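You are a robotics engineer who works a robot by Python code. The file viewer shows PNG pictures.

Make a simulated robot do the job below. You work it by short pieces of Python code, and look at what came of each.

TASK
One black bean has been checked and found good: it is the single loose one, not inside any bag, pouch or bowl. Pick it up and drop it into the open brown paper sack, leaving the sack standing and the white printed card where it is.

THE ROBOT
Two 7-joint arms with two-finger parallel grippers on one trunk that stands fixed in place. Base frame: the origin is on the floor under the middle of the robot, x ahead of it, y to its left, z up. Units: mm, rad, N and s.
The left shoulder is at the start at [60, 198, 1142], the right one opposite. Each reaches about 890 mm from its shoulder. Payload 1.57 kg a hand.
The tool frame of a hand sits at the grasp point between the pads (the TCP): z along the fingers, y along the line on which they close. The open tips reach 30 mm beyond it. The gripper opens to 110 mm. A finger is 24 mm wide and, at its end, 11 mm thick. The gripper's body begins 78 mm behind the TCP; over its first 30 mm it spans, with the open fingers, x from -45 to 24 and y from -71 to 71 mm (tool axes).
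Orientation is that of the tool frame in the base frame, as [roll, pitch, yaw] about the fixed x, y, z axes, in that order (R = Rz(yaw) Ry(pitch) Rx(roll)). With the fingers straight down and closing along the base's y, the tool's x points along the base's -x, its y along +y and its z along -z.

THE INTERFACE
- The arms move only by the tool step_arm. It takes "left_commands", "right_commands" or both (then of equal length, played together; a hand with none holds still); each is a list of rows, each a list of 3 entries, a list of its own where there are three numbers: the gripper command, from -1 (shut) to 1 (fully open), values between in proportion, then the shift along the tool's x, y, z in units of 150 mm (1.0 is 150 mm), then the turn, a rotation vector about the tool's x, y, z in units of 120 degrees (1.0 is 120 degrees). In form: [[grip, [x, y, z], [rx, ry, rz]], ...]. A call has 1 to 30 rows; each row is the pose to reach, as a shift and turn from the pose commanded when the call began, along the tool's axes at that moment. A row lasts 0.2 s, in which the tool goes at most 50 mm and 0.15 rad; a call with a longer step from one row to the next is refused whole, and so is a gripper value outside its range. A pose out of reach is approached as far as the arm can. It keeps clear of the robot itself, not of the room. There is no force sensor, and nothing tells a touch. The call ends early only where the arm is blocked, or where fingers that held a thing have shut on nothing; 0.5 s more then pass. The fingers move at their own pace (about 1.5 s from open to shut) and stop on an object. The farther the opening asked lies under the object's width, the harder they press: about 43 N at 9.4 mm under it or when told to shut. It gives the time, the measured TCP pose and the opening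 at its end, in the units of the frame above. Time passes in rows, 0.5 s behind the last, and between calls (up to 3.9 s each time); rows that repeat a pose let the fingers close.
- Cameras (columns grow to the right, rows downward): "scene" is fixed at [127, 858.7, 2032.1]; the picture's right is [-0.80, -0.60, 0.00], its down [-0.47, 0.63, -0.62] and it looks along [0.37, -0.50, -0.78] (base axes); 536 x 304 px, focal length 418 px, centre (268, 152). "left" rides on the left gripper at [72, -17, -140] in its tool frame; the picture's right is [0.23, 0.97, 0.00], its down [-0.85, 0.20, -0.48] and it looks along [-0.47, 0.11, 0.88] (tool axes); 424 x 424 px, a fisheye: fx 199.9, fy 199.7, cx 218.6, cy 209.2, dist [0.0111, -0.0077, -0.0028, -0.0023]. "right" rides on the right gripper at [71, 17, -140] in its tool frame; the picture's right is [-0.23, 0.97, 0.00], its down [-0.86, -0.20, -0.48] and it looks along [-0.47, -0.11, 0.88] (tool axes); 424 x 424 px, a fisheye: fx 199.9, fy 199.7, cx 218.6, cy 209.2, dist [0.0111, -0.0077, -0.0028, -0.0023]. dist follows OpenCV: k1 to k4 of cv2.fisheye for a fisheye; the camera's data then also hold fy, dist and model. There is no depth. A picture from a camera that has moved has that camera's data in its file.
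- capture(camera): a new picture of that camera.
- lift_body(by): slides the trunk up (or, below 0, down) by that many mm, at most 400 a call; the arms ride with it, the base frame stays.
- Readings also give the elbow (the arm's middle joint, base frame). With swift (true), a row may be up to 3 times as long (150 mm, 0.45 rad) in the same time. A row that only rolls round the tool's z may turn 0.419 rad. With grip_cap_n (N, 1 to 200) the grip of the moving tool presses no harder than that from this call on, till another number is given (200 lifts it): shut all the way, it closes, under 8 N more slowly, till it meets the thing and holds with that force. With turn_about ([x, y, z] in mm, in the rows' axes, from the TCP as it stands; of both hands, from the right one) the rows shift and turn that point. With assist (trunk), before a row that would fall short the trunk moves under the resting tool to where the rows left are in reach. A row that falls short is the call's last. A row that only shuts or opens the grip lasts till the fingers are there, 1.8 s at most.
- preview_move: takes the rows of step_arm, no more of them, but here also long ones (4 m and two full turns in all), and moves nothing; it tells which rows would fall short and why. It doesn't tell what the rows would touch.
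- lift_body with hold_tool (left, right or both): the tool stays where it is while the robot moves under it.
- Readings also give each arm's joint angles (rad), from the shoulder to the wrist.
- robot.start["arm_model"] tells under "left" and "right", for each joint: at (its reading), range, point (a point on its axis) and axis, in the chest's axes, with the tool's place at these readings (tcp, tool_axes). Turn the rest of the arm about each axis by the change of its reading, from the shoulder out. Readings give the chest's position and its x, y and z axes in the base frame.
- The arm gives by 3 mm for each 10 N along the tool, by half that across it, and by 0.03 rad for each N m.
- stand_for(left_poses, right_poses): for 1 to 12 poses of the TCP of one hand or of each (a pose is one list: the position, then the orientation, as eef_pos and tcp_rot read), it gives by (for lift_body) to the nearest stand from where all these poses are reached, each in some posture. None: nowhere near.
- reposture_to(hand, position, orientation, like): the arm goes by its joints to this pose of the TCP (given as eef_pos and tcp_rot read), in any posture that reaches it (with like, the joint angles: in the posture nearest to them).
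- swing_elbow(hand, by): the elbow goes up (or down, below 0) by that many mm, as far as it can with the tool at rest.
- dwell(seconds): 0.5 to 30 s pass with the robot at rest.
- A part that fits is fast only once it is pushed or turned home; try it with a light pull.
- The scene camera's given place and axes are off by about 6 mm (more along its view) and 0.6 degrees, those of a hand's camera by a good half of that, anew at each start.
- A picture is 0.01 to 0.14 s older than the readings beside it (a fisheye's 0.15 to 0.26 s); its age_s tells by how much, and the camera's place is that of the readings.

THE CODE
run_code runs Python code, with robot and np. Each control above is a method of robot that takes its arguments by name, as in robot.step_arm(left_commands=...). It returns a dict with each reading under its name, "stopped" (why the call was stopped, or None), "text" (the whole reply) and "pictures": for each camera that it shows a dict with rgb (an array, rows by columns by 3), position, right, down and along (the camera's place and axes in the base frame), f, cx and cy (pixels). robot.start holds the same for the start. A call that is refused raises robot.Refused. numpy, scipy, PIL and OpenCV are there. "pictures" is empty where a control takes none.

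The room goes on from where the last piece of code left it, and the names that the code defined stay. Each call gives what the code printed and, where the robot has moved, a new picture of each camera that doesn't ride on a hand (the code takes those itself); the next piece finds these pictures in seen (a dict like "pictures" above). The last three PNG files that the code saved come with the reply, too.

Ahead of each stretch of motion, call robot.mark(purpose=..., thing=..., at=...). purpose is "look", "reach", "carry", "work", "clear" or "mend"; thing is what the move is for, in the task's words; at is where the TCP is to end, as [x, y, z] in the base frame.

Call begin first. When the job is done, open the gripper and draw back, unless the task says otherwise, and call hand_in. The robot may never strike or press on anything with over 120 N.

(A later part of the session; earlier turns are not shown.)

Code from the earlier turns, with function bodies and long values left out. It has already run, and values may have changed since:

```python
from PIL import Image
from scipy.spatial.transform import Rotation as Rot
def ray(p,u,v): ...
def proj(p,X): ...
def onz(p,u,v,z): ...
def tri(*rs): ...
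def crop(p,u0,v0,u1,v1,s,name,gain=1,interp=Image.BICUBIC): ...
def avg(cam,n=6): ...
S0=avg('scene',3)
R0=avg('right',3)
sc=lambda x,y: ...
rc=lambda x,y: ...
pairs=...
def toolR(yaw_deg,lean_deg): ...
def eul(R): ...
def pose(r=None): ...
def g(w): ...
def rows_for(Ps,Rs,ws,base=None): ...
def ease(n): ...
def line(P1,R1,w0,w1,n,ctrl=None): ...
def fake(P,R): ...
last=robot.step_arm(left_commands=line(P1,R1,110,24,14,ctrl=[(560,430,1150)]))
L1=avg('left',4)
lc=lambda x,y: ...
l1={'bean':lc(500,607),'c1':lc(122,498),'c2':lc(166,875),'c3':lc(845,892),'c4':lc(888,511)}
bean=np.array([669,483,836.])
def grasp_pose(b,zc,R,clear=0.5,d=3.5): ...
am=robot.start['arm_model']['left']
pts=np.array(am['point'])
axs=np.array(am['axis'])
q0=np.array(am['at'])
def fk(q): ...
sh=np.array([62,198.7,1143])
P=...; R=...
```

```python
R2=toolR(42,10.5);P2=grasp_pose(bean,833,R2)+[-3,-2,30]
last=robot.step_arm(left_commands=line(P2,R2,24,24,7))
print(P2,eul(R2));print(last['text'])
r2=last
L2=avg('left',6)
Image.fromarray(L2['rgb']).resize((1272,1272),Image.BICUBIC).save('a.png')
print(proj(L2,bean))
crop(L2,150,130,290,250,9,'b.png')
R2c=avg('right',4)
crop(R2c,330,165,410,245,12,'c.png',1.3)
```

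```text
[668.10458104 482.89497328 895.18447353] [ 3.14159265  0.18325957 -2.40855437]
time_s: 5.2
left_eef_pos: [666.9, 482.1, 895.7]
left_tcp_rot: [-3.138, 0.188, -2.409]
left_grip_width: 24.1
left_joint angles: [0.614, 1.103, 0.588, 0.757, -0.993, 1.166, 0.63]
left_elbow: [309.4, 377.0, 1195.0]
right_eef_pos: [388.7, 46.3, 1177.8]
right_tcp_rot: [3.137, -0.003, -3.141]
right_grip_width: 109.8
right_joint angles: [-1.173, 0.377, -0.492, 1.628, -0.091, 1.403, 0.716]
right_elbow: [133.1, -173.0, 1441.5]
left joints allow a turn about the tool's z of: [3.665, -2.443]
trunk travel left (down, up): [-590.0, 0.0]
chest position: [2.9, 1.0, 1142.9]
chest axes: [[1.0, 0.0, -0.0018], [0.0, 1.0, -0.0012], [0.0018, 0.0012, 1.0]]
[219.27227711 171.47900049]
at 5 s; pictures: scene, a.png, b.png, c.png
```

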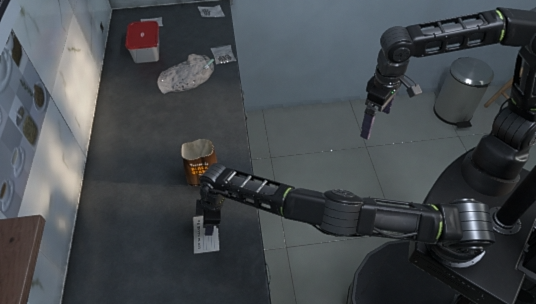

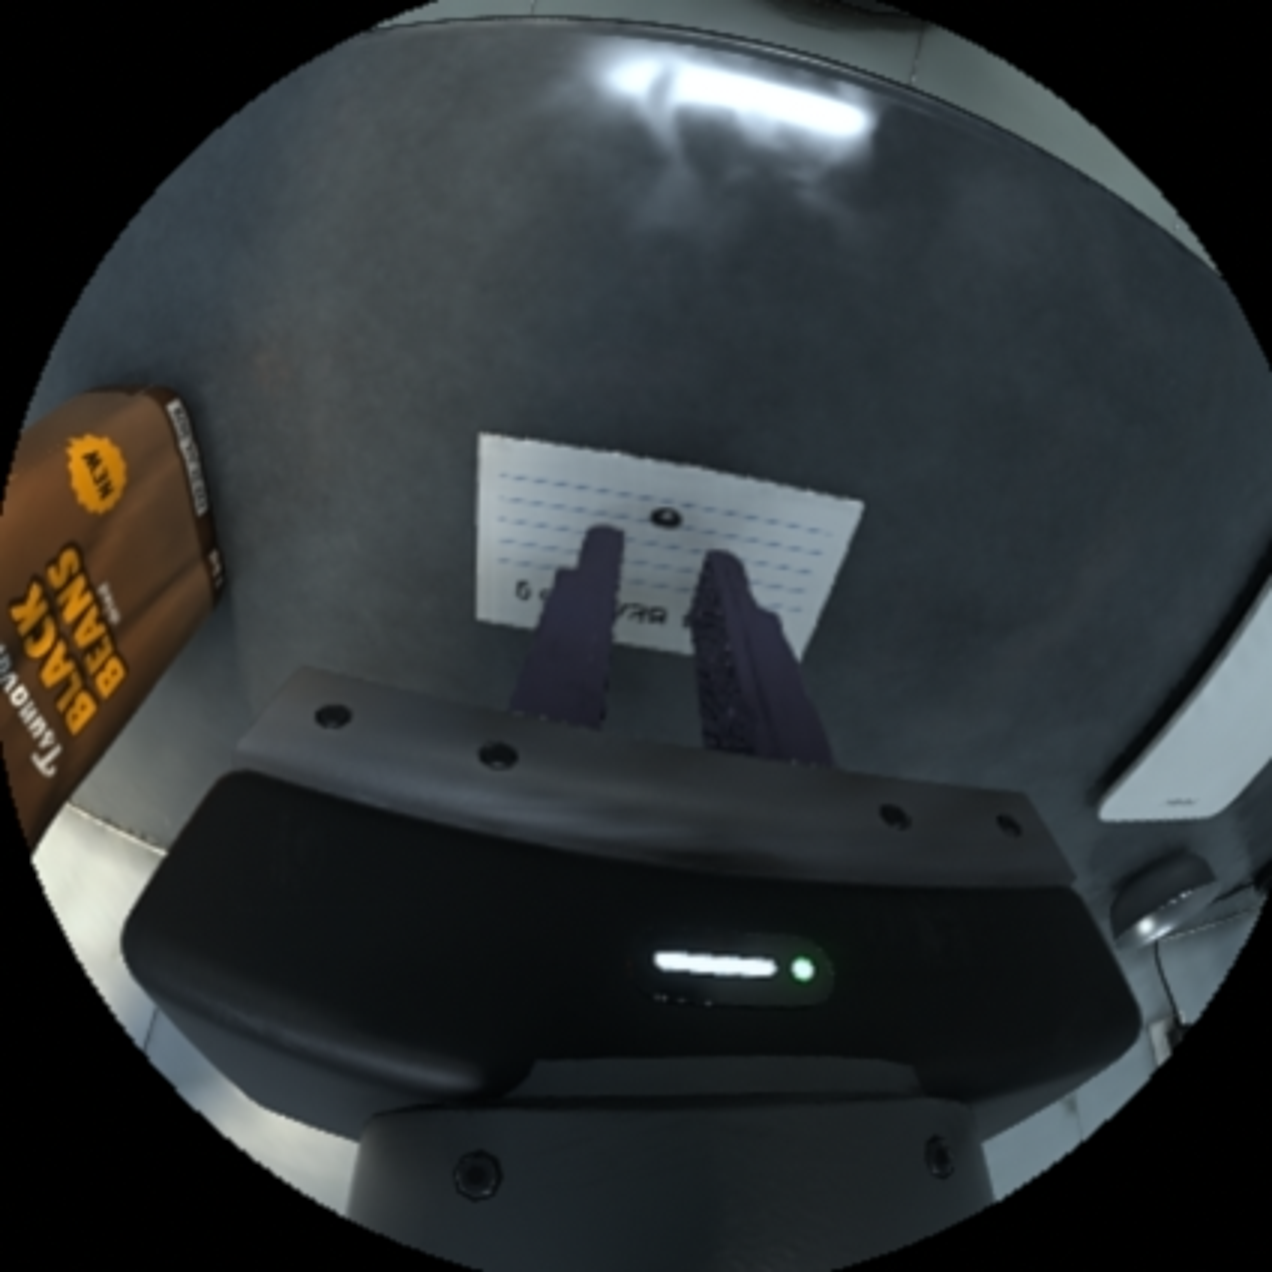

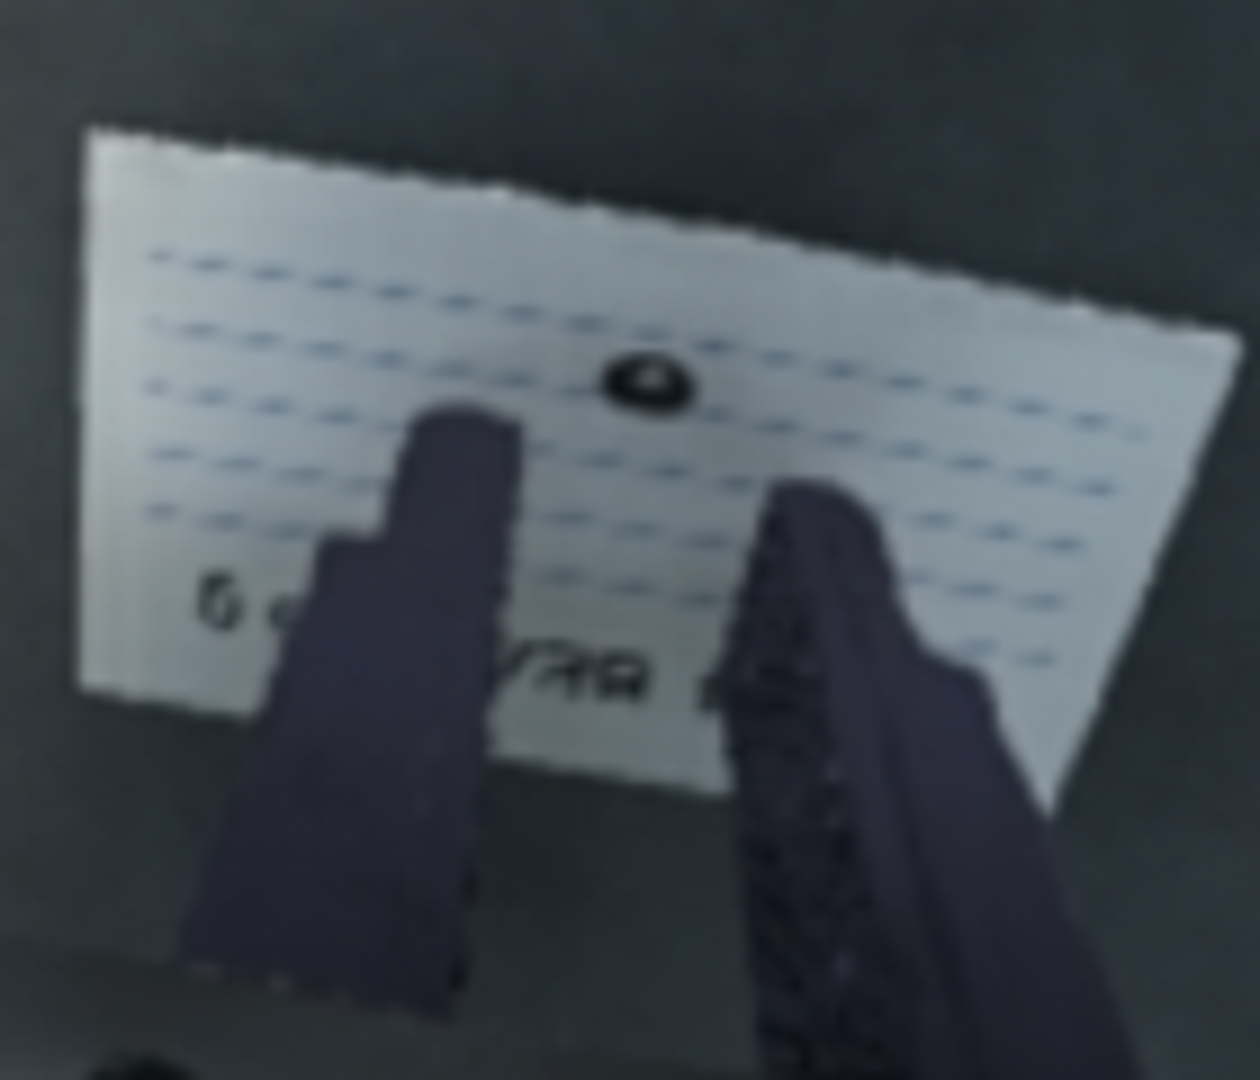

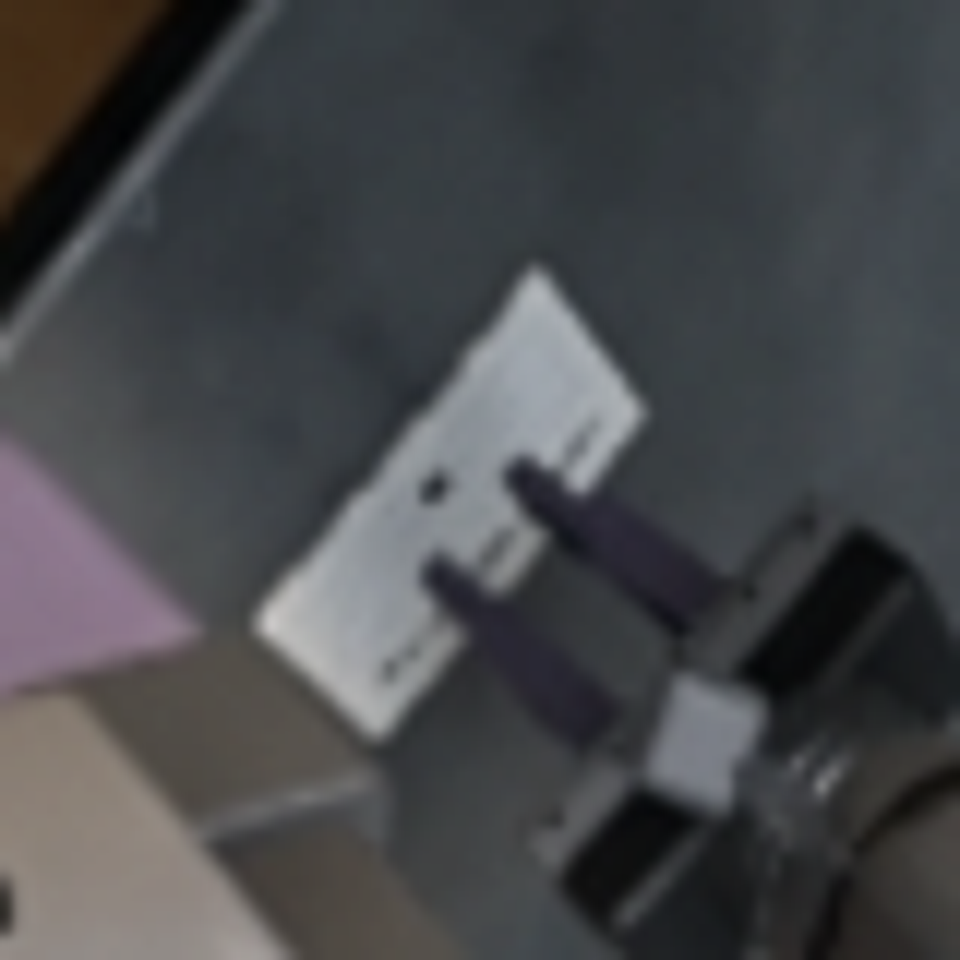

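```python
from scipy.ndimage import map_coordinates
from scipy.optimize import least_squares
l2c=lambda x,y:(150+x/9-.5,130+y/9-.5)
l2={'bean':l2c(648,384),'c1':l2c(85,125),'c2':l2c(78,690),'c3':l2c(1043,838),'c4':l2c(1245,336)}
r0={k:rc(*b) for k,(a,b) in pairs.items()}
def edges(p,cs,z=834,n=40,L=3):
    G=p['rgb'].astype(float).mean(2)
    C=[onz(p,*cs[k],z) for k in ('c1','c2','c3','c4')]; cen=proj(p,np.mean(C,0)); out=[]
    for i in range(4):
        a,b=C[i],C[(i+1)%4]
        for t in np.linspace(.06,.94,n):
            m=proj(p,a+(b-a)*t);tt=proj(p,a+(b-a)*(t+.01))-m;tt/=np.linalg.norm(tt);nn=np.array([tt[1],-tt[0]])
            if nn@(m-cen)<0: nn=-nn
            s=np.linspace(-L,L,61);q=m[None]+s[:,None]*nn
            v=map_coordinates(G,[q[:,1],q[:,0]],order=1)
            hi,lo=v[:6].mean(),v[-6:].mean()
            if hi-lo<40: continue
            mid=(hi+lo)/2;j=np.argmax(v<mid)
            if j<10 or j>50: continue
            ss=s[j-1]+(v[j-1]-mid)/(v[j-1]-v[j])*(s[1]-s[0])
            out.append((i,m+ss*nn))
    return out
def pert(p,e):
    q=dict(p);A=np.array([p['right'],p['down'],p['along']]).T
    q['position']=p['position']+A@e[:3]
    B=A@Rot.from_rotvec(e[3:]).as_matrix()
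    q['right'],q['down'],q['along']=B.T
    return q
def camdirs(p,uv):
    A=np.array([p['right'],p['down'],p['along']]).T
    return np.array([np.linalg.solve(A,ray(p,*m)[1]) for m in uv])
def mkview(p,cs,kind):
    E=edges(p,cs,L=3 if kind=='L' else 2.5)
    return dict(p=p,idx=np.array([i for i,_ in E]),d=camdirs(p,[m for _,m in E]),bean=cs.get('bean'),kind=kind)
views=[mkview(L1,l1,'L'),mkview(L2,l2,'L'),mkview(R0,r0,'R')]
LT=fake(np.zeros(3),np.eye(3))
t0=lambda x,y:(80+x/5-.5,150+y/5-.5)
tipobs=[((12,-55,30),t0(407,84)),((-12,-55,30),t0(392,203)),((-12,55,30),t0(960,316)),((12,55,30),t0(998,216)),((12,-12,30),l2c(523,420)),((12,12,30),l2c(773,476))]
for X,uv in tipobs: print(X,(np.array(uv)-proj(LT,X)).round(2))
def bundle(views,use_tips=True):
    def res(x):
        cx,cy,cz,a,w,h,bias,bx,by,gap=x[:10];eL=x[10:16];eR=x[16:22];r=[eL/[2,2,3,.005,.005,.005],eR/[2,2,3,.005,.005,.005],[bias/.15,gap/.5]]
        ex=np.array([np.cos(a),np.sin(a),0]);ey=np.array([-np.sin(a),np.cos(a),0]);c=np.array([cx,cy,cz])
        C=[c-ex*h/2-ey*w/2,c+ex*h/2-ey*w/2,c+ex*h/2+ey*w/2,c-ex*h/2+ey*w/2]
        for k,v in enumerate(views):
            ev=x[22+6*k:28+6*k];r.append(ev/[.6,.6,.6,.002,.002,.002])
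            q=pert(v['p'],ev+(eL if v['kind']=='L' else eR))
            D=v['d']@np.array([q['right'],q['down'],q['along']])
            N=np.array([np.cross(C[i]-q['position'],C[(i+1)%4]-q['position']) for i in range(4)]);N/=np.linalg.norm(N,axis=1)[:,None]
            N*=-np.sign(N@(c-q['position']))[:,None]
            r.append(((D*N[v['idx']]).sum(1)*200-bias)/.4)
            if v['bean'] is not None: r.append((proj(q,[bx,by,cz+2.7])-v['bean'])/.3)
        if use_tips:
            q=pert(LT,eL)
            for X,uv in tipobs: r.append((proj(q,np.array(X)+[0,np.sign(X[1])*gap,0])-uv)/.6)
        return np.concatenate(r)
    x0=np.r_[684,498,834,np.radians(45),131,80,0,669,483,0,np.zeros(12+6*len(views))]
    s=least_squares(res,x0,x_scale='jac');sd=np.sqrt(np.diag(np.linalg.inv(s.jac.T@s.jac)))
    np.set_printoptions(suppress=True,precision=3)
    print('x',s.x[:16]);print('sd',sd[:16],s.cost);return s.x
xb=bundle(views);bundle(views[:2]);bundle(views,False)
P,R=pose();print('corner',P+R@[12,0,30])
```

```text
(12, -55, 30) [0.59 0.53]
(-12, -55, 30) [0.35 0.42]
(-12, 55, 30) [ 3.21 -0.02]
(12, 55, 30) [2.51 1.42]
(12, -12, 30) [0.65 1.03]
(12, 12, 30) [2.36 1.52]
x [679.267 493.342 842.524   0.781 126.597  75.884   0.303 665.285 479.257
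   0.711  -2.142  -0.806   0.912   0.001   0.003   0.004]
sd [1.05  1.065 1.933 0.004 0.945 0.724 0.084 1.001 1.022 0.31  0.66  0.647
 1.276 0.003 0.003 0.003] 37.82262553105314
x [679.361 493.567 842.336   0.782 127.455  76.731   0.03  665.333 479.446
   0.669  -2.185  -0.697   1.16    0.001   0.003   0.004]
sd [1.086 1.093 2.069 0.004 1.173 0.876 0.138 1.025 1.039 0.316 0.672 0.659
 1.325 0.003 0.003 0.003] 30.589005265843152
x [676.69  492.731 843.854   0.781 126.429  75.769   0.288 662.751 478.665
  -0.     -0.733  -1.41   -1.047   0.001   0.003   0.004]
sd [2.312 2.195 2.937 0.005 0.955 0.728 0.086 2.262 2.155 0.5   1.764 1.792
 2.472 0.003 0.004 0.004] 32.50284138158942
corner [662.376 477.886 863.986]
at 5 s; pictures: none, as the robot has not moved
```

```python
def relstate(x,k,views,r):
    v=views[k];q=pert(v['p'],x[22+6*k:28+6*k]+x[10:16]);t=pert(LT,x[10:16])
    A=np.array([q['right'],q['down'],q['along']]).T;B=np.array([t['right'],t['down'],t['along']]).T
    R=A@B.T;P=q['position']-R@t['position'];return P,R
Pe,Re=relstate(xb,1,views,r2)
print(Pe,Pe+Re@[12,0,30])
P,R=pose()
Pg=grasp_pose(xb[7:9],xb[2],Re,clear=0.4,d=3.8)
dP=Pg-Pe;print(dP)
robot.mark(purpose='reach',thing='the loose black bean',at=[float(v) for v in (P+dP)])
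last=robot.step_arm(left_commands=line(P+dP,R,24,24,5))
print(last['text'])
r3=last
L3=avg('left',6)
crop(L3,145,130,305,250,8,'a.png',1.3)
crop(L3,190,160,255,215,18,'b.png',1.7)
R3c=avg('right',4)
crop(R3c,345,185,390,230,22,'c.png',1.3)
```

```text
[667.427 481.593 894.972] [662.813 477.278 863.285]
[ -0.351  -0.564 -20.361]
time_s: 7.3
left_eef_pos: [665.8, 483.2, 876.2]
left_tcp_rot: [-3.138, 0.19, -2.409]
left_grip_width: 24.1
left_joint angles: [0.621, 1.124, 0.572, 0.77, -0.995, 1.129, 0.639]
left_elbow: [309.4, 377.1, 1188.3]
right_eef_pos: [389.9, 45.8, 1177.8]
right_tcp_rot: [3.137, -0.003, -3.141]
right_grip_width: 109.8
right_joint angles: [-1.173, 0.379, -0.492, 1.628, -0.091, 1.403, 0.716]
right_elbow: [131.2, -173.8, 1441.0]
left joints allow a turn about the tool's z of: [3.665, -2.443]
trunk travel left (down, up): [-590.0, 0.0]
chest position: [2.9, 1.0, 1142.9]
chest axes: [[1.0, 0.0, -0.0018], [0.0, 1.0, -0.0012], [0.0018, 0.0012, 1.0]]
at 7 s; pictures: scene, a.png, b.png, c.png
```

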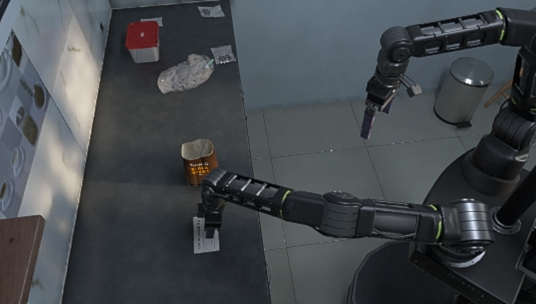

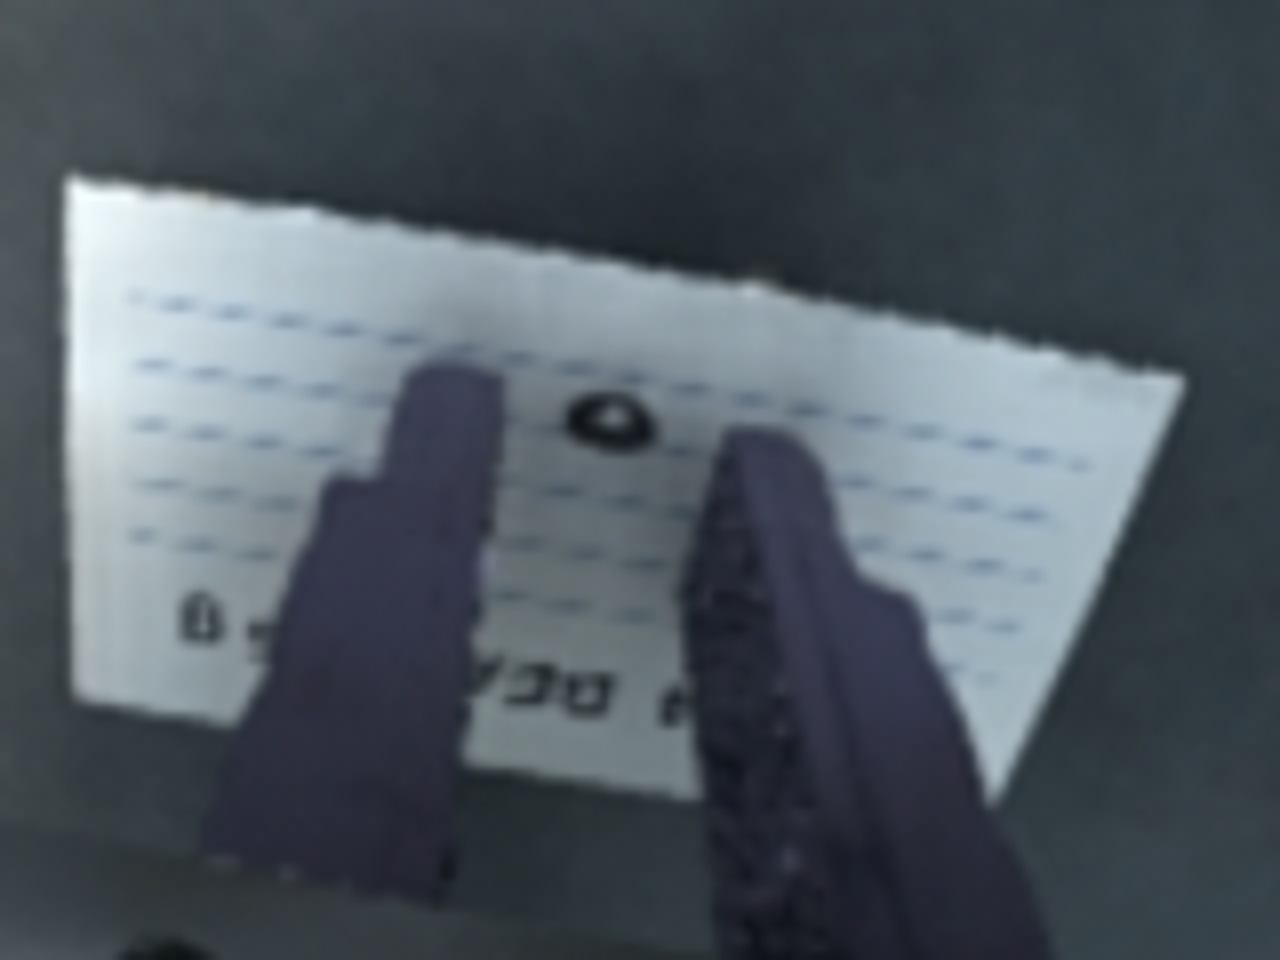

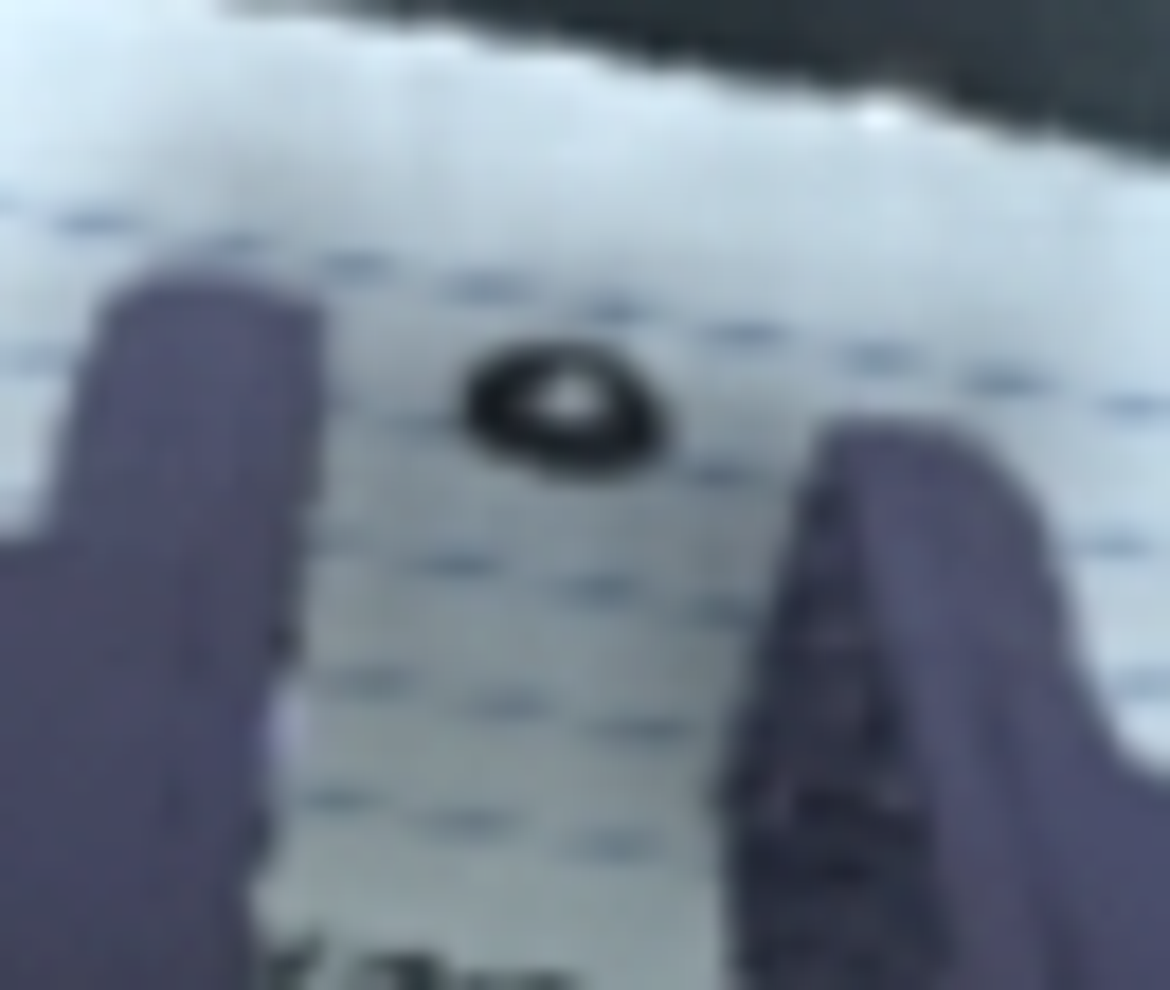

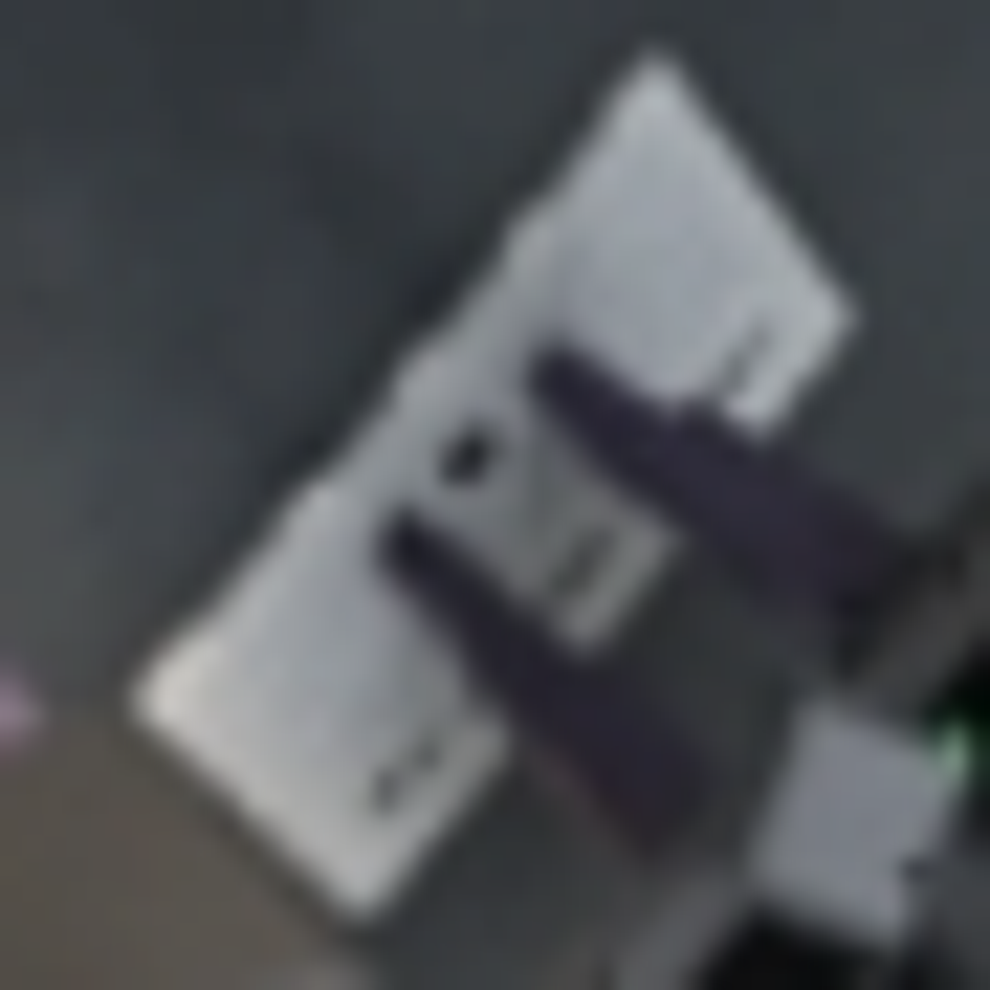

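```python
l3c=lambda x,y:(145+x/8-.5,130+y/8-.5)
l3={'bean':(190+563/18-.5,160+412/18-.5),'c1':l3c(64,174),'c2':l3c(72,696),'c3':l3c(985,835),'c4':l3c(1188,375)}
views.append(mkview(L3,l3,'L'))
xb=bundle(views)
for k in (1,3):
    Pe,Re=relstate(xb,k,views,None)
    print(Pe,'corner over card',[(Pe+Re@[12,y,30])[2]-xb[2] for y in (-12,12)],'bean in tool',Re.T@(np.r_[xb[7:9],xb[2]+2.7]-Pe))
    q=pert(R0,xb[16:22]+xb[34:40])
    print([((proj(q,X)+.5-[345,185])*22).round() for X in (Pe+Re@[12,-16.5,30],Pe+Re@[12,16.5,30],np.r_[xb[7:9],xb[2]+2.7])])
S3=avg('scene',4)
crop(S3,185,195,235,258,16,'a.png',1.5)
crop(R2c,345,185,390,230,22,'c.png',1.3)
```

```text
x [677.641 492.576 844.869   0.781 125.559  75.135   0.346 663.792 478.662
   0.767  -2.329  -0.522   0.631   0.002   0.004   0.004]
sd [0.864 0.92  1.663 0.004 0.835 0.629 0.079 0.823 0.881 0.31  0.601 0.574
 1.272 0.003 0.003 0.003] 53.49422535724091
[666.57  481.615 895.712] corner over card [np.float64(19.192787496116466), np.float64(19.120489781078277)] bean in tool [12.77  -0.19  46.595]
[array([453., 576.]), array([593., 412.]), array([467., 451.])]
[666.276 481.671 876.804] corner over card [np.float64(0.2863803617862004), np.float64(0.17260283649534358)] bean in tool [ 9.225 -0.437 28.011]
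[array([384., 513.]), array([522., 352.]), array([467., 451.])]
at 7 s; pictures: a.png, c.png
```

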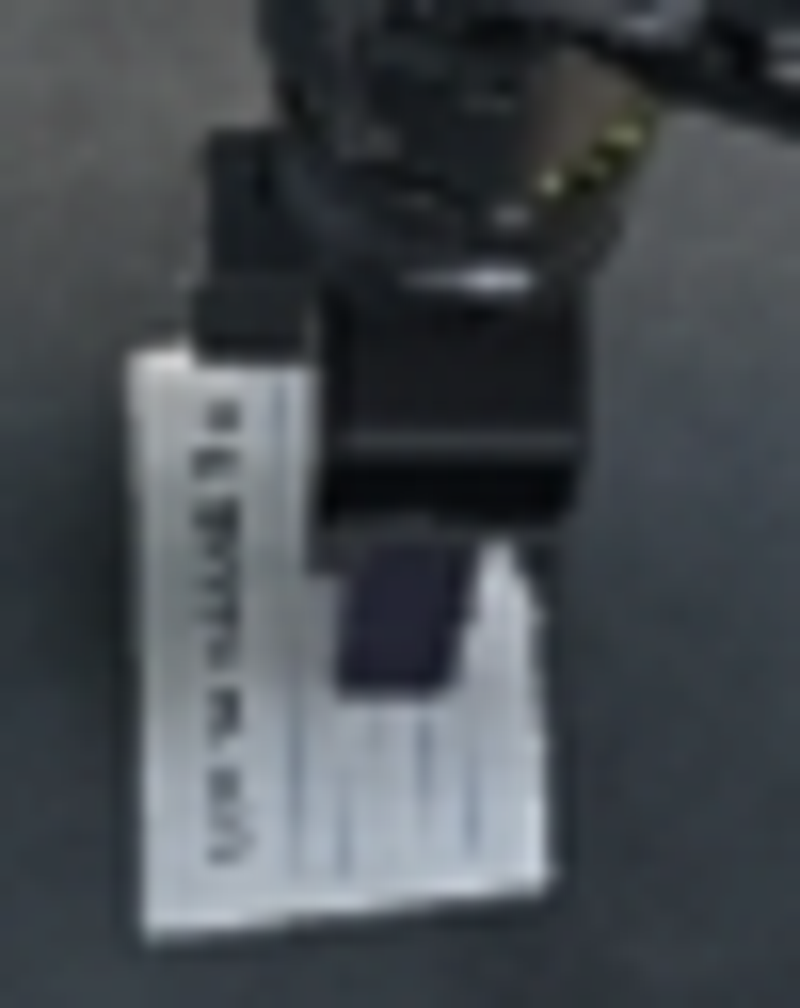

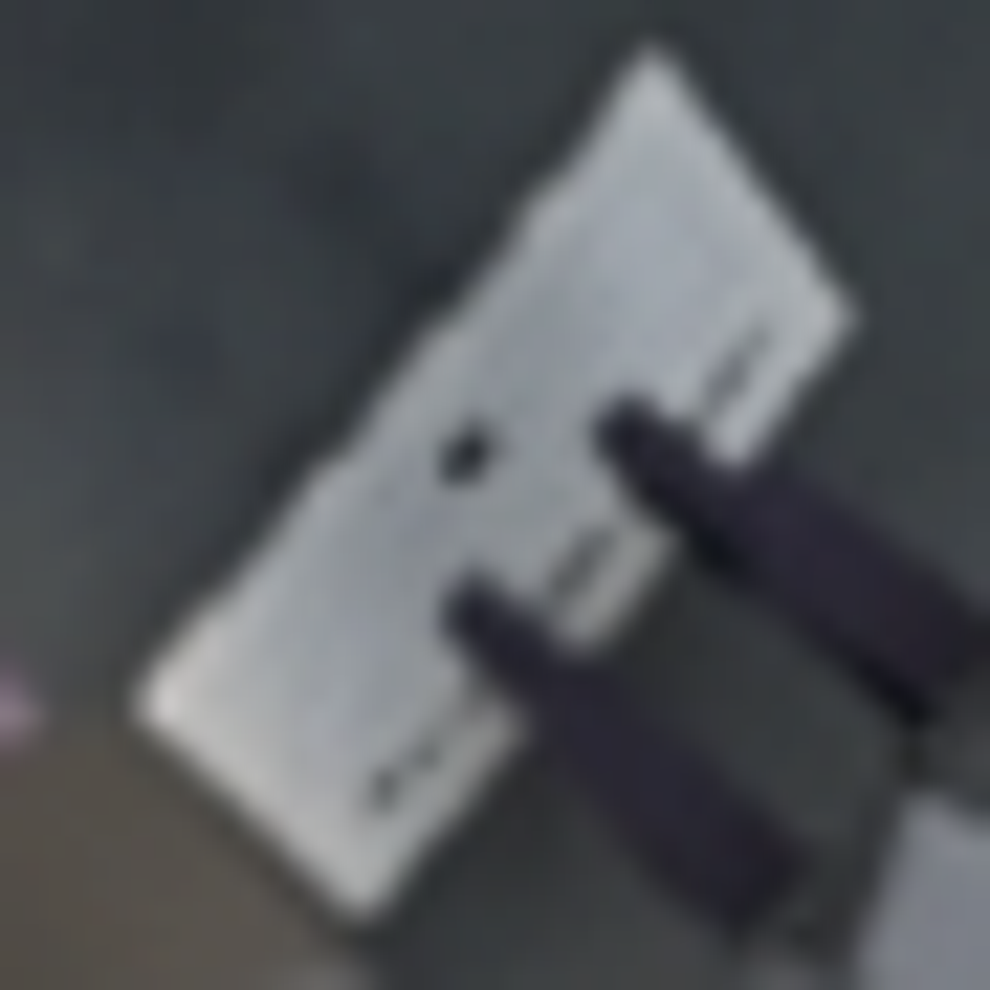

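```python
last=robot.step_arm(left_commands=[[-1,[0,0,0],[0,0,0]]],grip_cap_n=6)
print(last['text'])
L4=avg('left',4)
crop(L4,145,130,305,250,8,'a.png',1.3)
crop(L4,190,160,255,215,18,'b.png',1.9)
```

```text
time_s: 8.9
left_eef_pos: [666.7, 482.7, 879.5]
left_tcp_rot: [-3.139, 0.184, -2.406]
left_grip_width: 0.2
left_joint angles: [0.616, 1.133, 0.574, 0.742, -0.988, 1.148, 0.623]
left_elbow: [309.5, 377.2, 1184.1]
right_eef_pos: [389.9, 45.7, 1177.7]
right_tcp_rot: [3.137, -0.003, -3.141]
right_grip_width: 109.8
right_joint angles: [-1.171, 0.38, -0.49, 1.627, -0.091, 1.403, 0.716]
right_elbow: [132.9, -171.8, 1442.9]
left joints allow a turn about the tool's z of: [3.665, -2.443]
trunk travel left (down, up): [-590.0, 0.0]
chest position: [2.4, 0.7, 1142.9]
chest axes: [[1.0, 0.0, -0.0014], [0.0, 1.0, -0.001], [0.0014, 0.001, 1.0]]
at 9 s; pictures: scene, a.png, b.png
```

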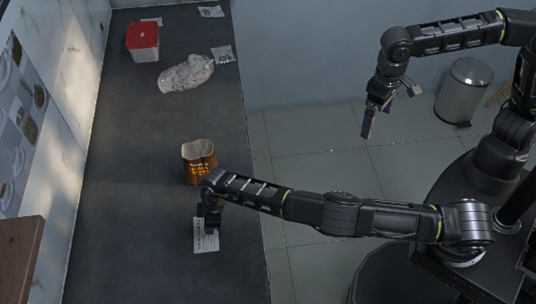

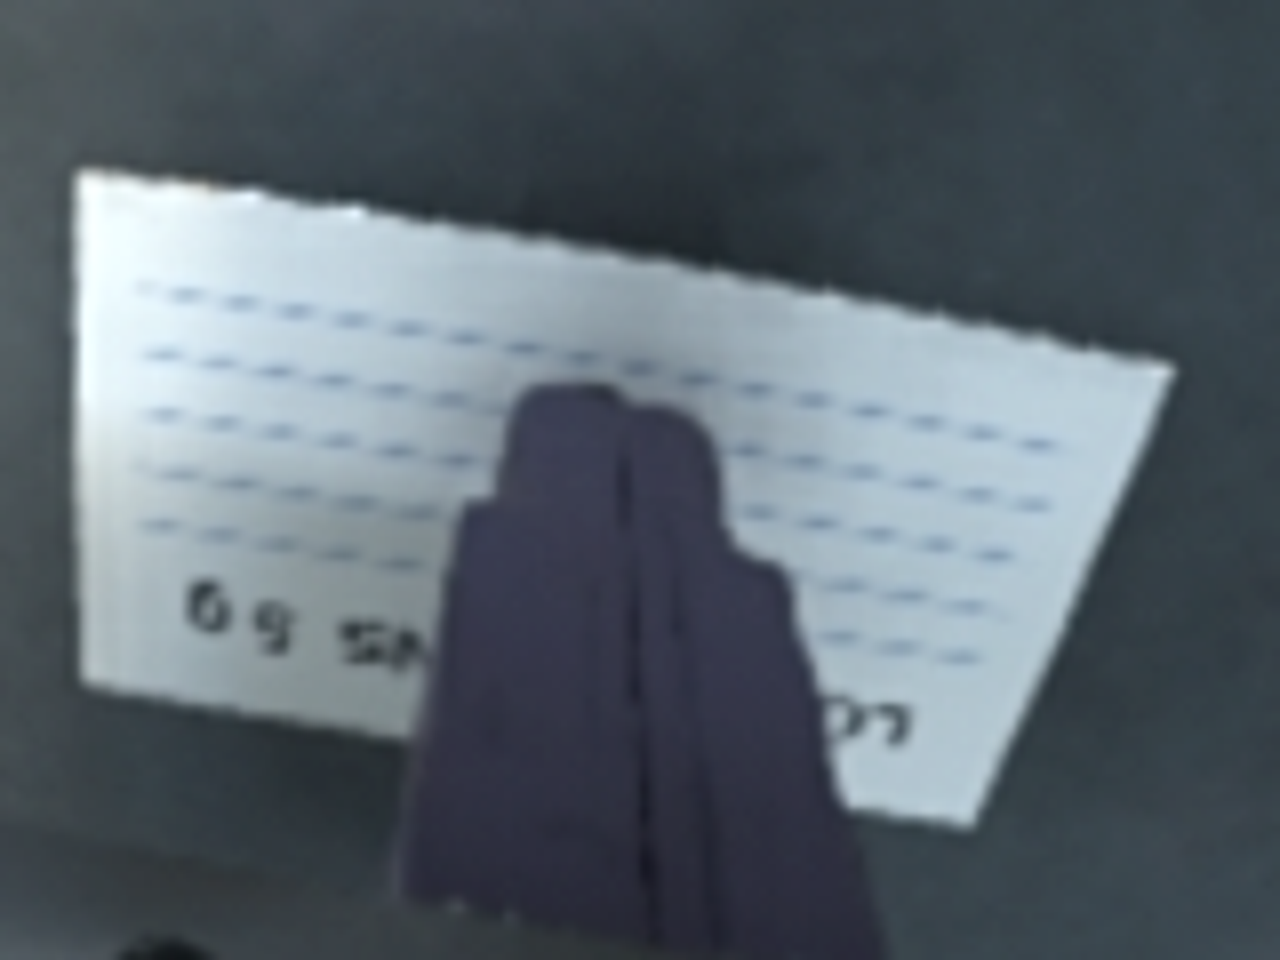

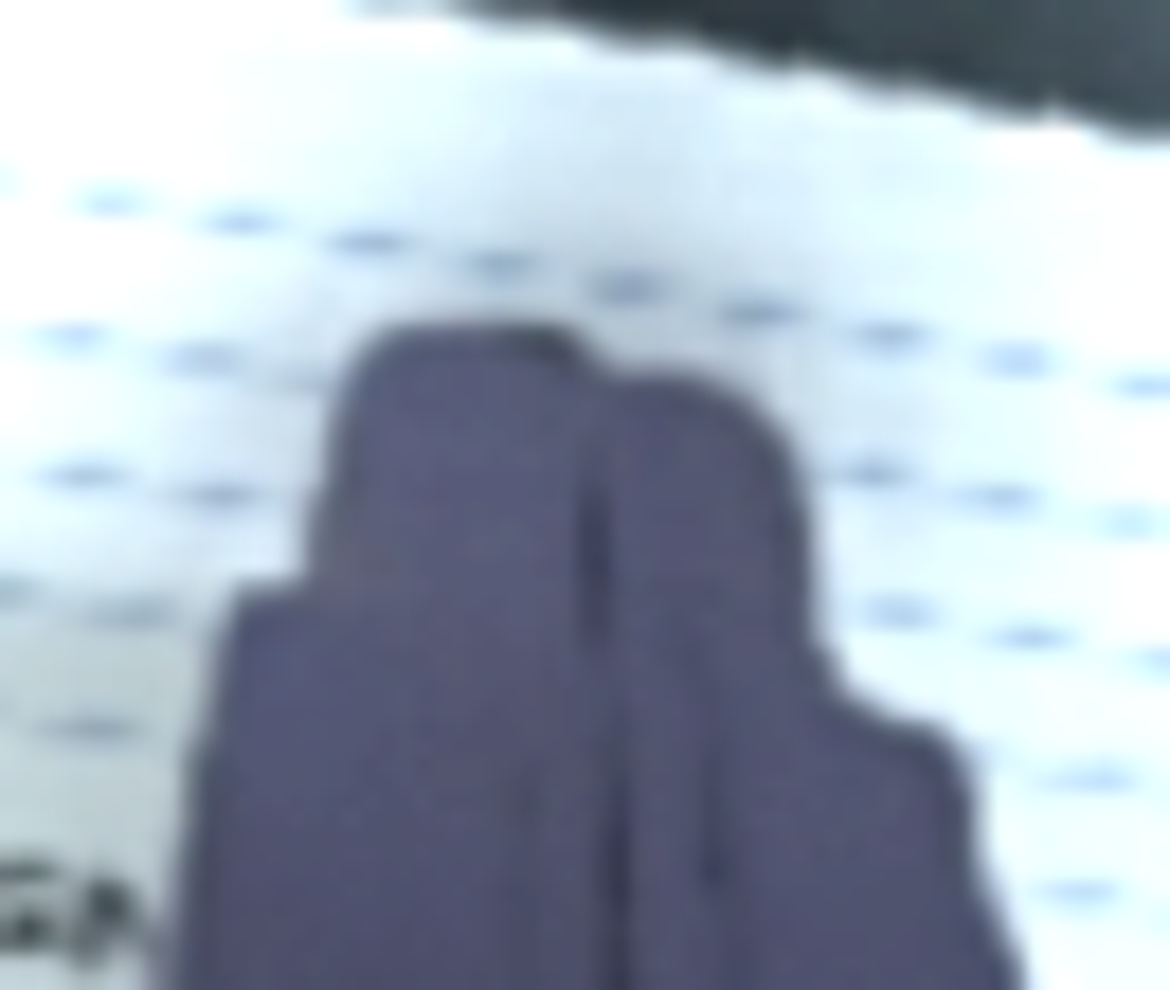

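```python
r4=last
R4c=avg('right',8)
crop(R4c,352,192,382,222,32,'a.png',1.5)
L4=avg('left',12)
def crop2(p,u0,v0,u1,v1,s,lo,hi):
    a=np.clip((p['rgb'][v0:v1,u0:u1].astype(float)-lo)/(hi-lo)*255,0,255).astype(np.uint8)
    return np.array(Image.fromarray(a).resize(((u1-u0)*s,(v1-v0)*s),Image.BICUBIC))
Image.fromarray(np.hstack([crop2(L4,202,170,242,215,18,10,80),crop2(L3,222,170,262,215,18,10,80)])).save('b.png')
Image.fromarray(np.hstack([crop2(R4c,125,185,170,235,17,10,110),crop2(R4c,267,158,312,208,17,30,160)])).save('c.png')
l4={'c1':l3c(74,166),'c2':l3c(80,688),'c3':l3c(975,831),'c4':l3c(1178,365)}
views.append(mkview(L4,l4,'L'))
xb=bundle(views)
for k in (1,3,4):
    Pe,Re=relstate(xb,k,views,None)
    print(Pe,'corner over card',[(Pe+Re@[12,y,30])[2]-xb[2] for y in (-12,12)],'bean in tool',Re.T@(np.r_[xb[7:9],xb[2]+2.7]-Pe))
```

```text
x [678.609 493.236 843.29    0.781 126.256  75.646   0.317 664.664 479.241
   0.736  -2.319  -0.825   0.78    0.      0.004   0.004]
sd [0.795 0.868 1.58  0.003 0.807 0.597 0.078 0.765 0.838 0.309 0.56  0.528
 1.268 0.003 0.003 0.003] 66.55963273636381
[667.058 481.732 895.174] corner over card [np.float64(20.23878530917966), np.float64(20.154821837862528)] bean in tool [12.37  -0.077 47.727]
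[666.783 481.806 876.173] corner over card [np.float64(1.2408855903573794), np.float64(1.1156419126139099)] bean in tool [ 8.833 -0.333 29.049]
[666.427 481.417 880.077] corner over card [np.float64(5.174038260131283), np.float64(5.077464969093853)] bean in tool [ 8.815 -0.297 33.043]
at 9 s; pictures: a.png, b.png, c.png
```

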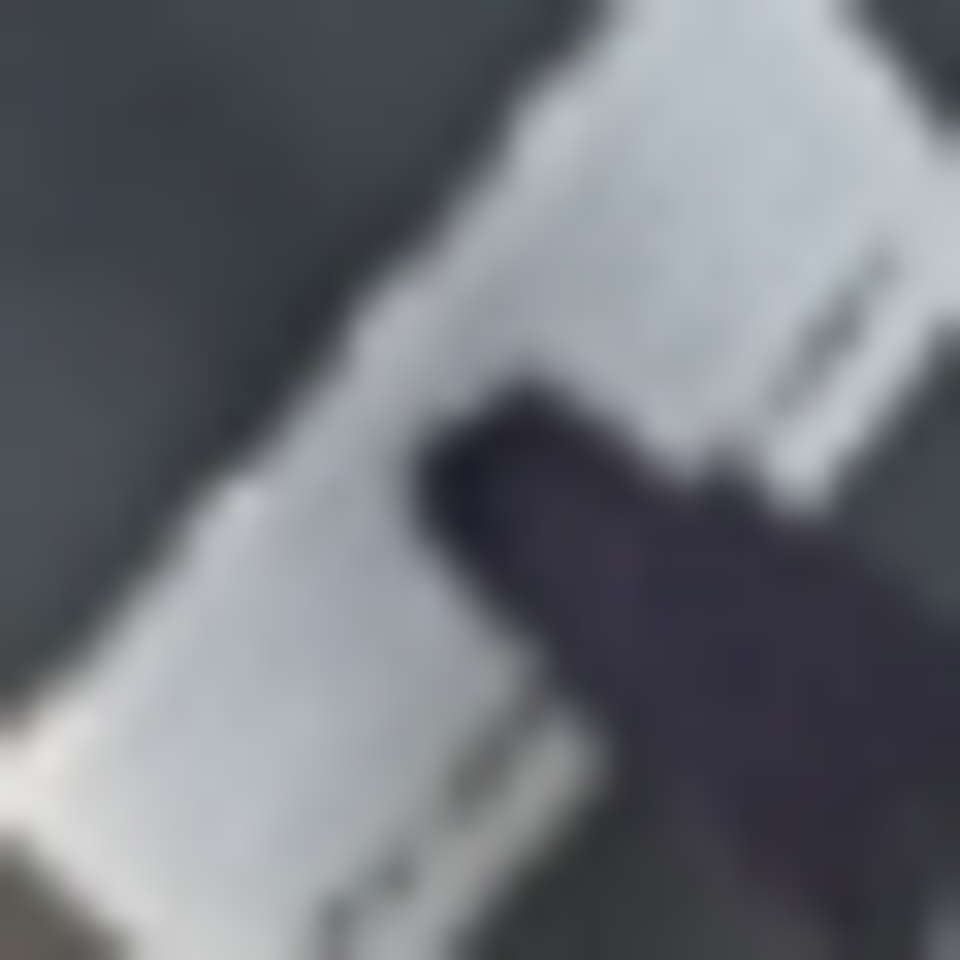

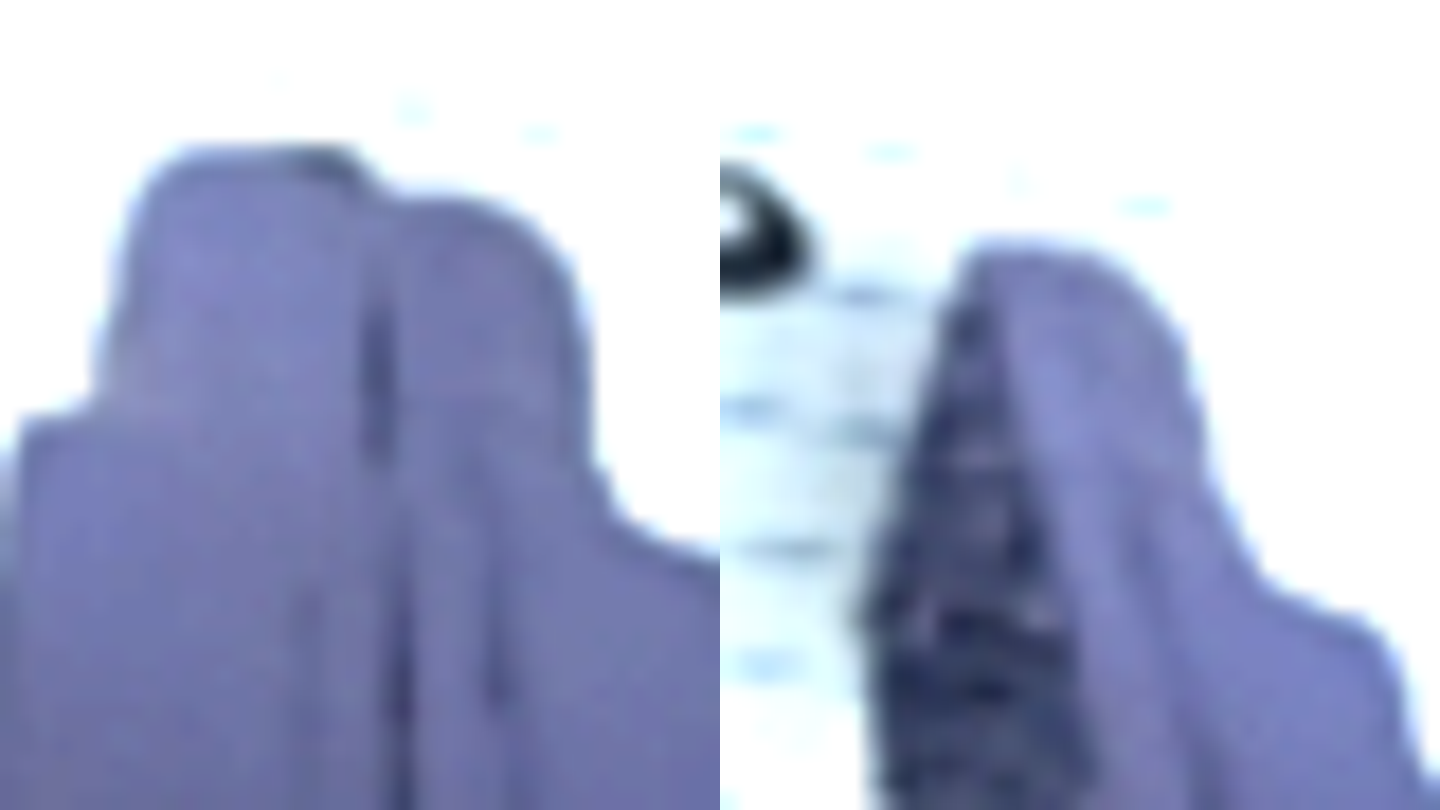

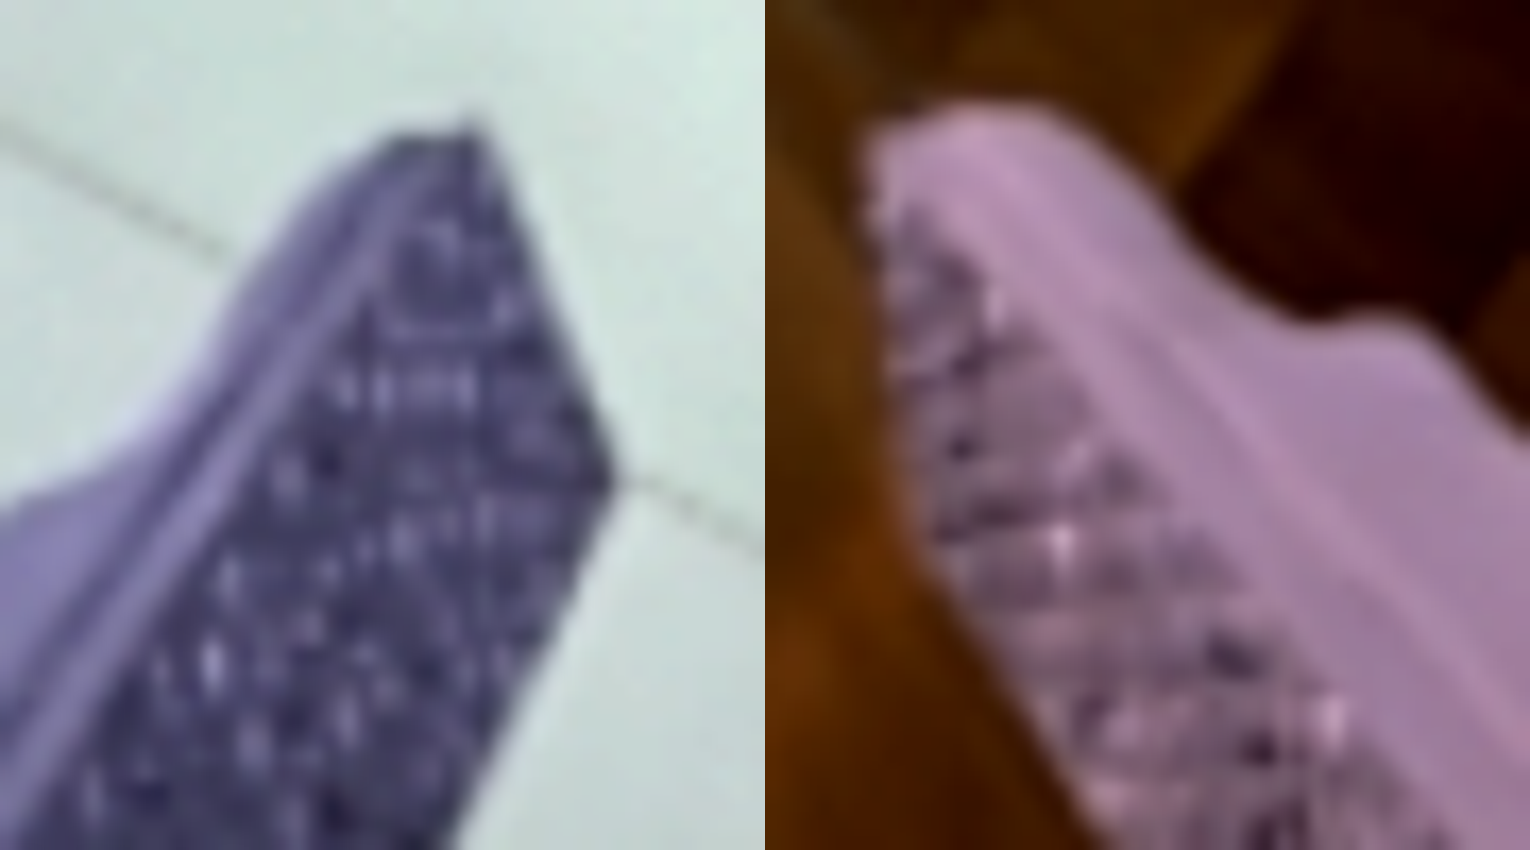

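```python
P,R=pose()
robot.mark(purpose='mend',thing='the loose black bean',at=[666.5,482,884])
last=robot.step_arm(left_commands=rows_for([P+[0,0,z] for z in (4,8,8.5,8.5)],[R]*4,[0,0,12,20]))
print(last['text'])
r5=last
L5=avg('left',8)
crop(L5,145,130,305,250,8,'a.png',1.3)
crop(L5,190,160,255,215,18,'b.png',1.5)
R5c=avg('right',6)
crop(R5c,352,192,382,222,32,'c.png',1.5)
```

```text
time_s: 10.2
left_eef_pos: [666.3, 482.4, 885.0]
left_tcp_rot: [-3.137, 0.187, -2.407]
left_grip_width: 20.0
left_joint angles: [0.618, 1.11, 0.574, 0.766, -0.986, 1.147, 0.632]
left_elbow: [305.3, 377.2, 1192.1]
right_eef_pos: [390.0, 45.8, 1177.8]
right_tcp_rot: [3.137, -0.003, -3.141]
right_grip_width: 109.8
right_joint angles: [-1.173, 0.379, -0.492, 1.628, -0.091, 1.403, 0.716]
right_elbow: [132.0, -175.7, 1441.9]
left joints allow a turn about the tool's z of: [3.665, -2.443]
trunk travel left (down, up): [-590.0, 0.0]
chest position: [3.0, 1.0, 1142.8]
chest axes: [[1.0, 0.0, -0.0019], [0.0, 1.0, -0.0012], [0.0019, 0.0012, 1.0]]
at 10 s; pictures: scene, a.png, b.png, c.png
```

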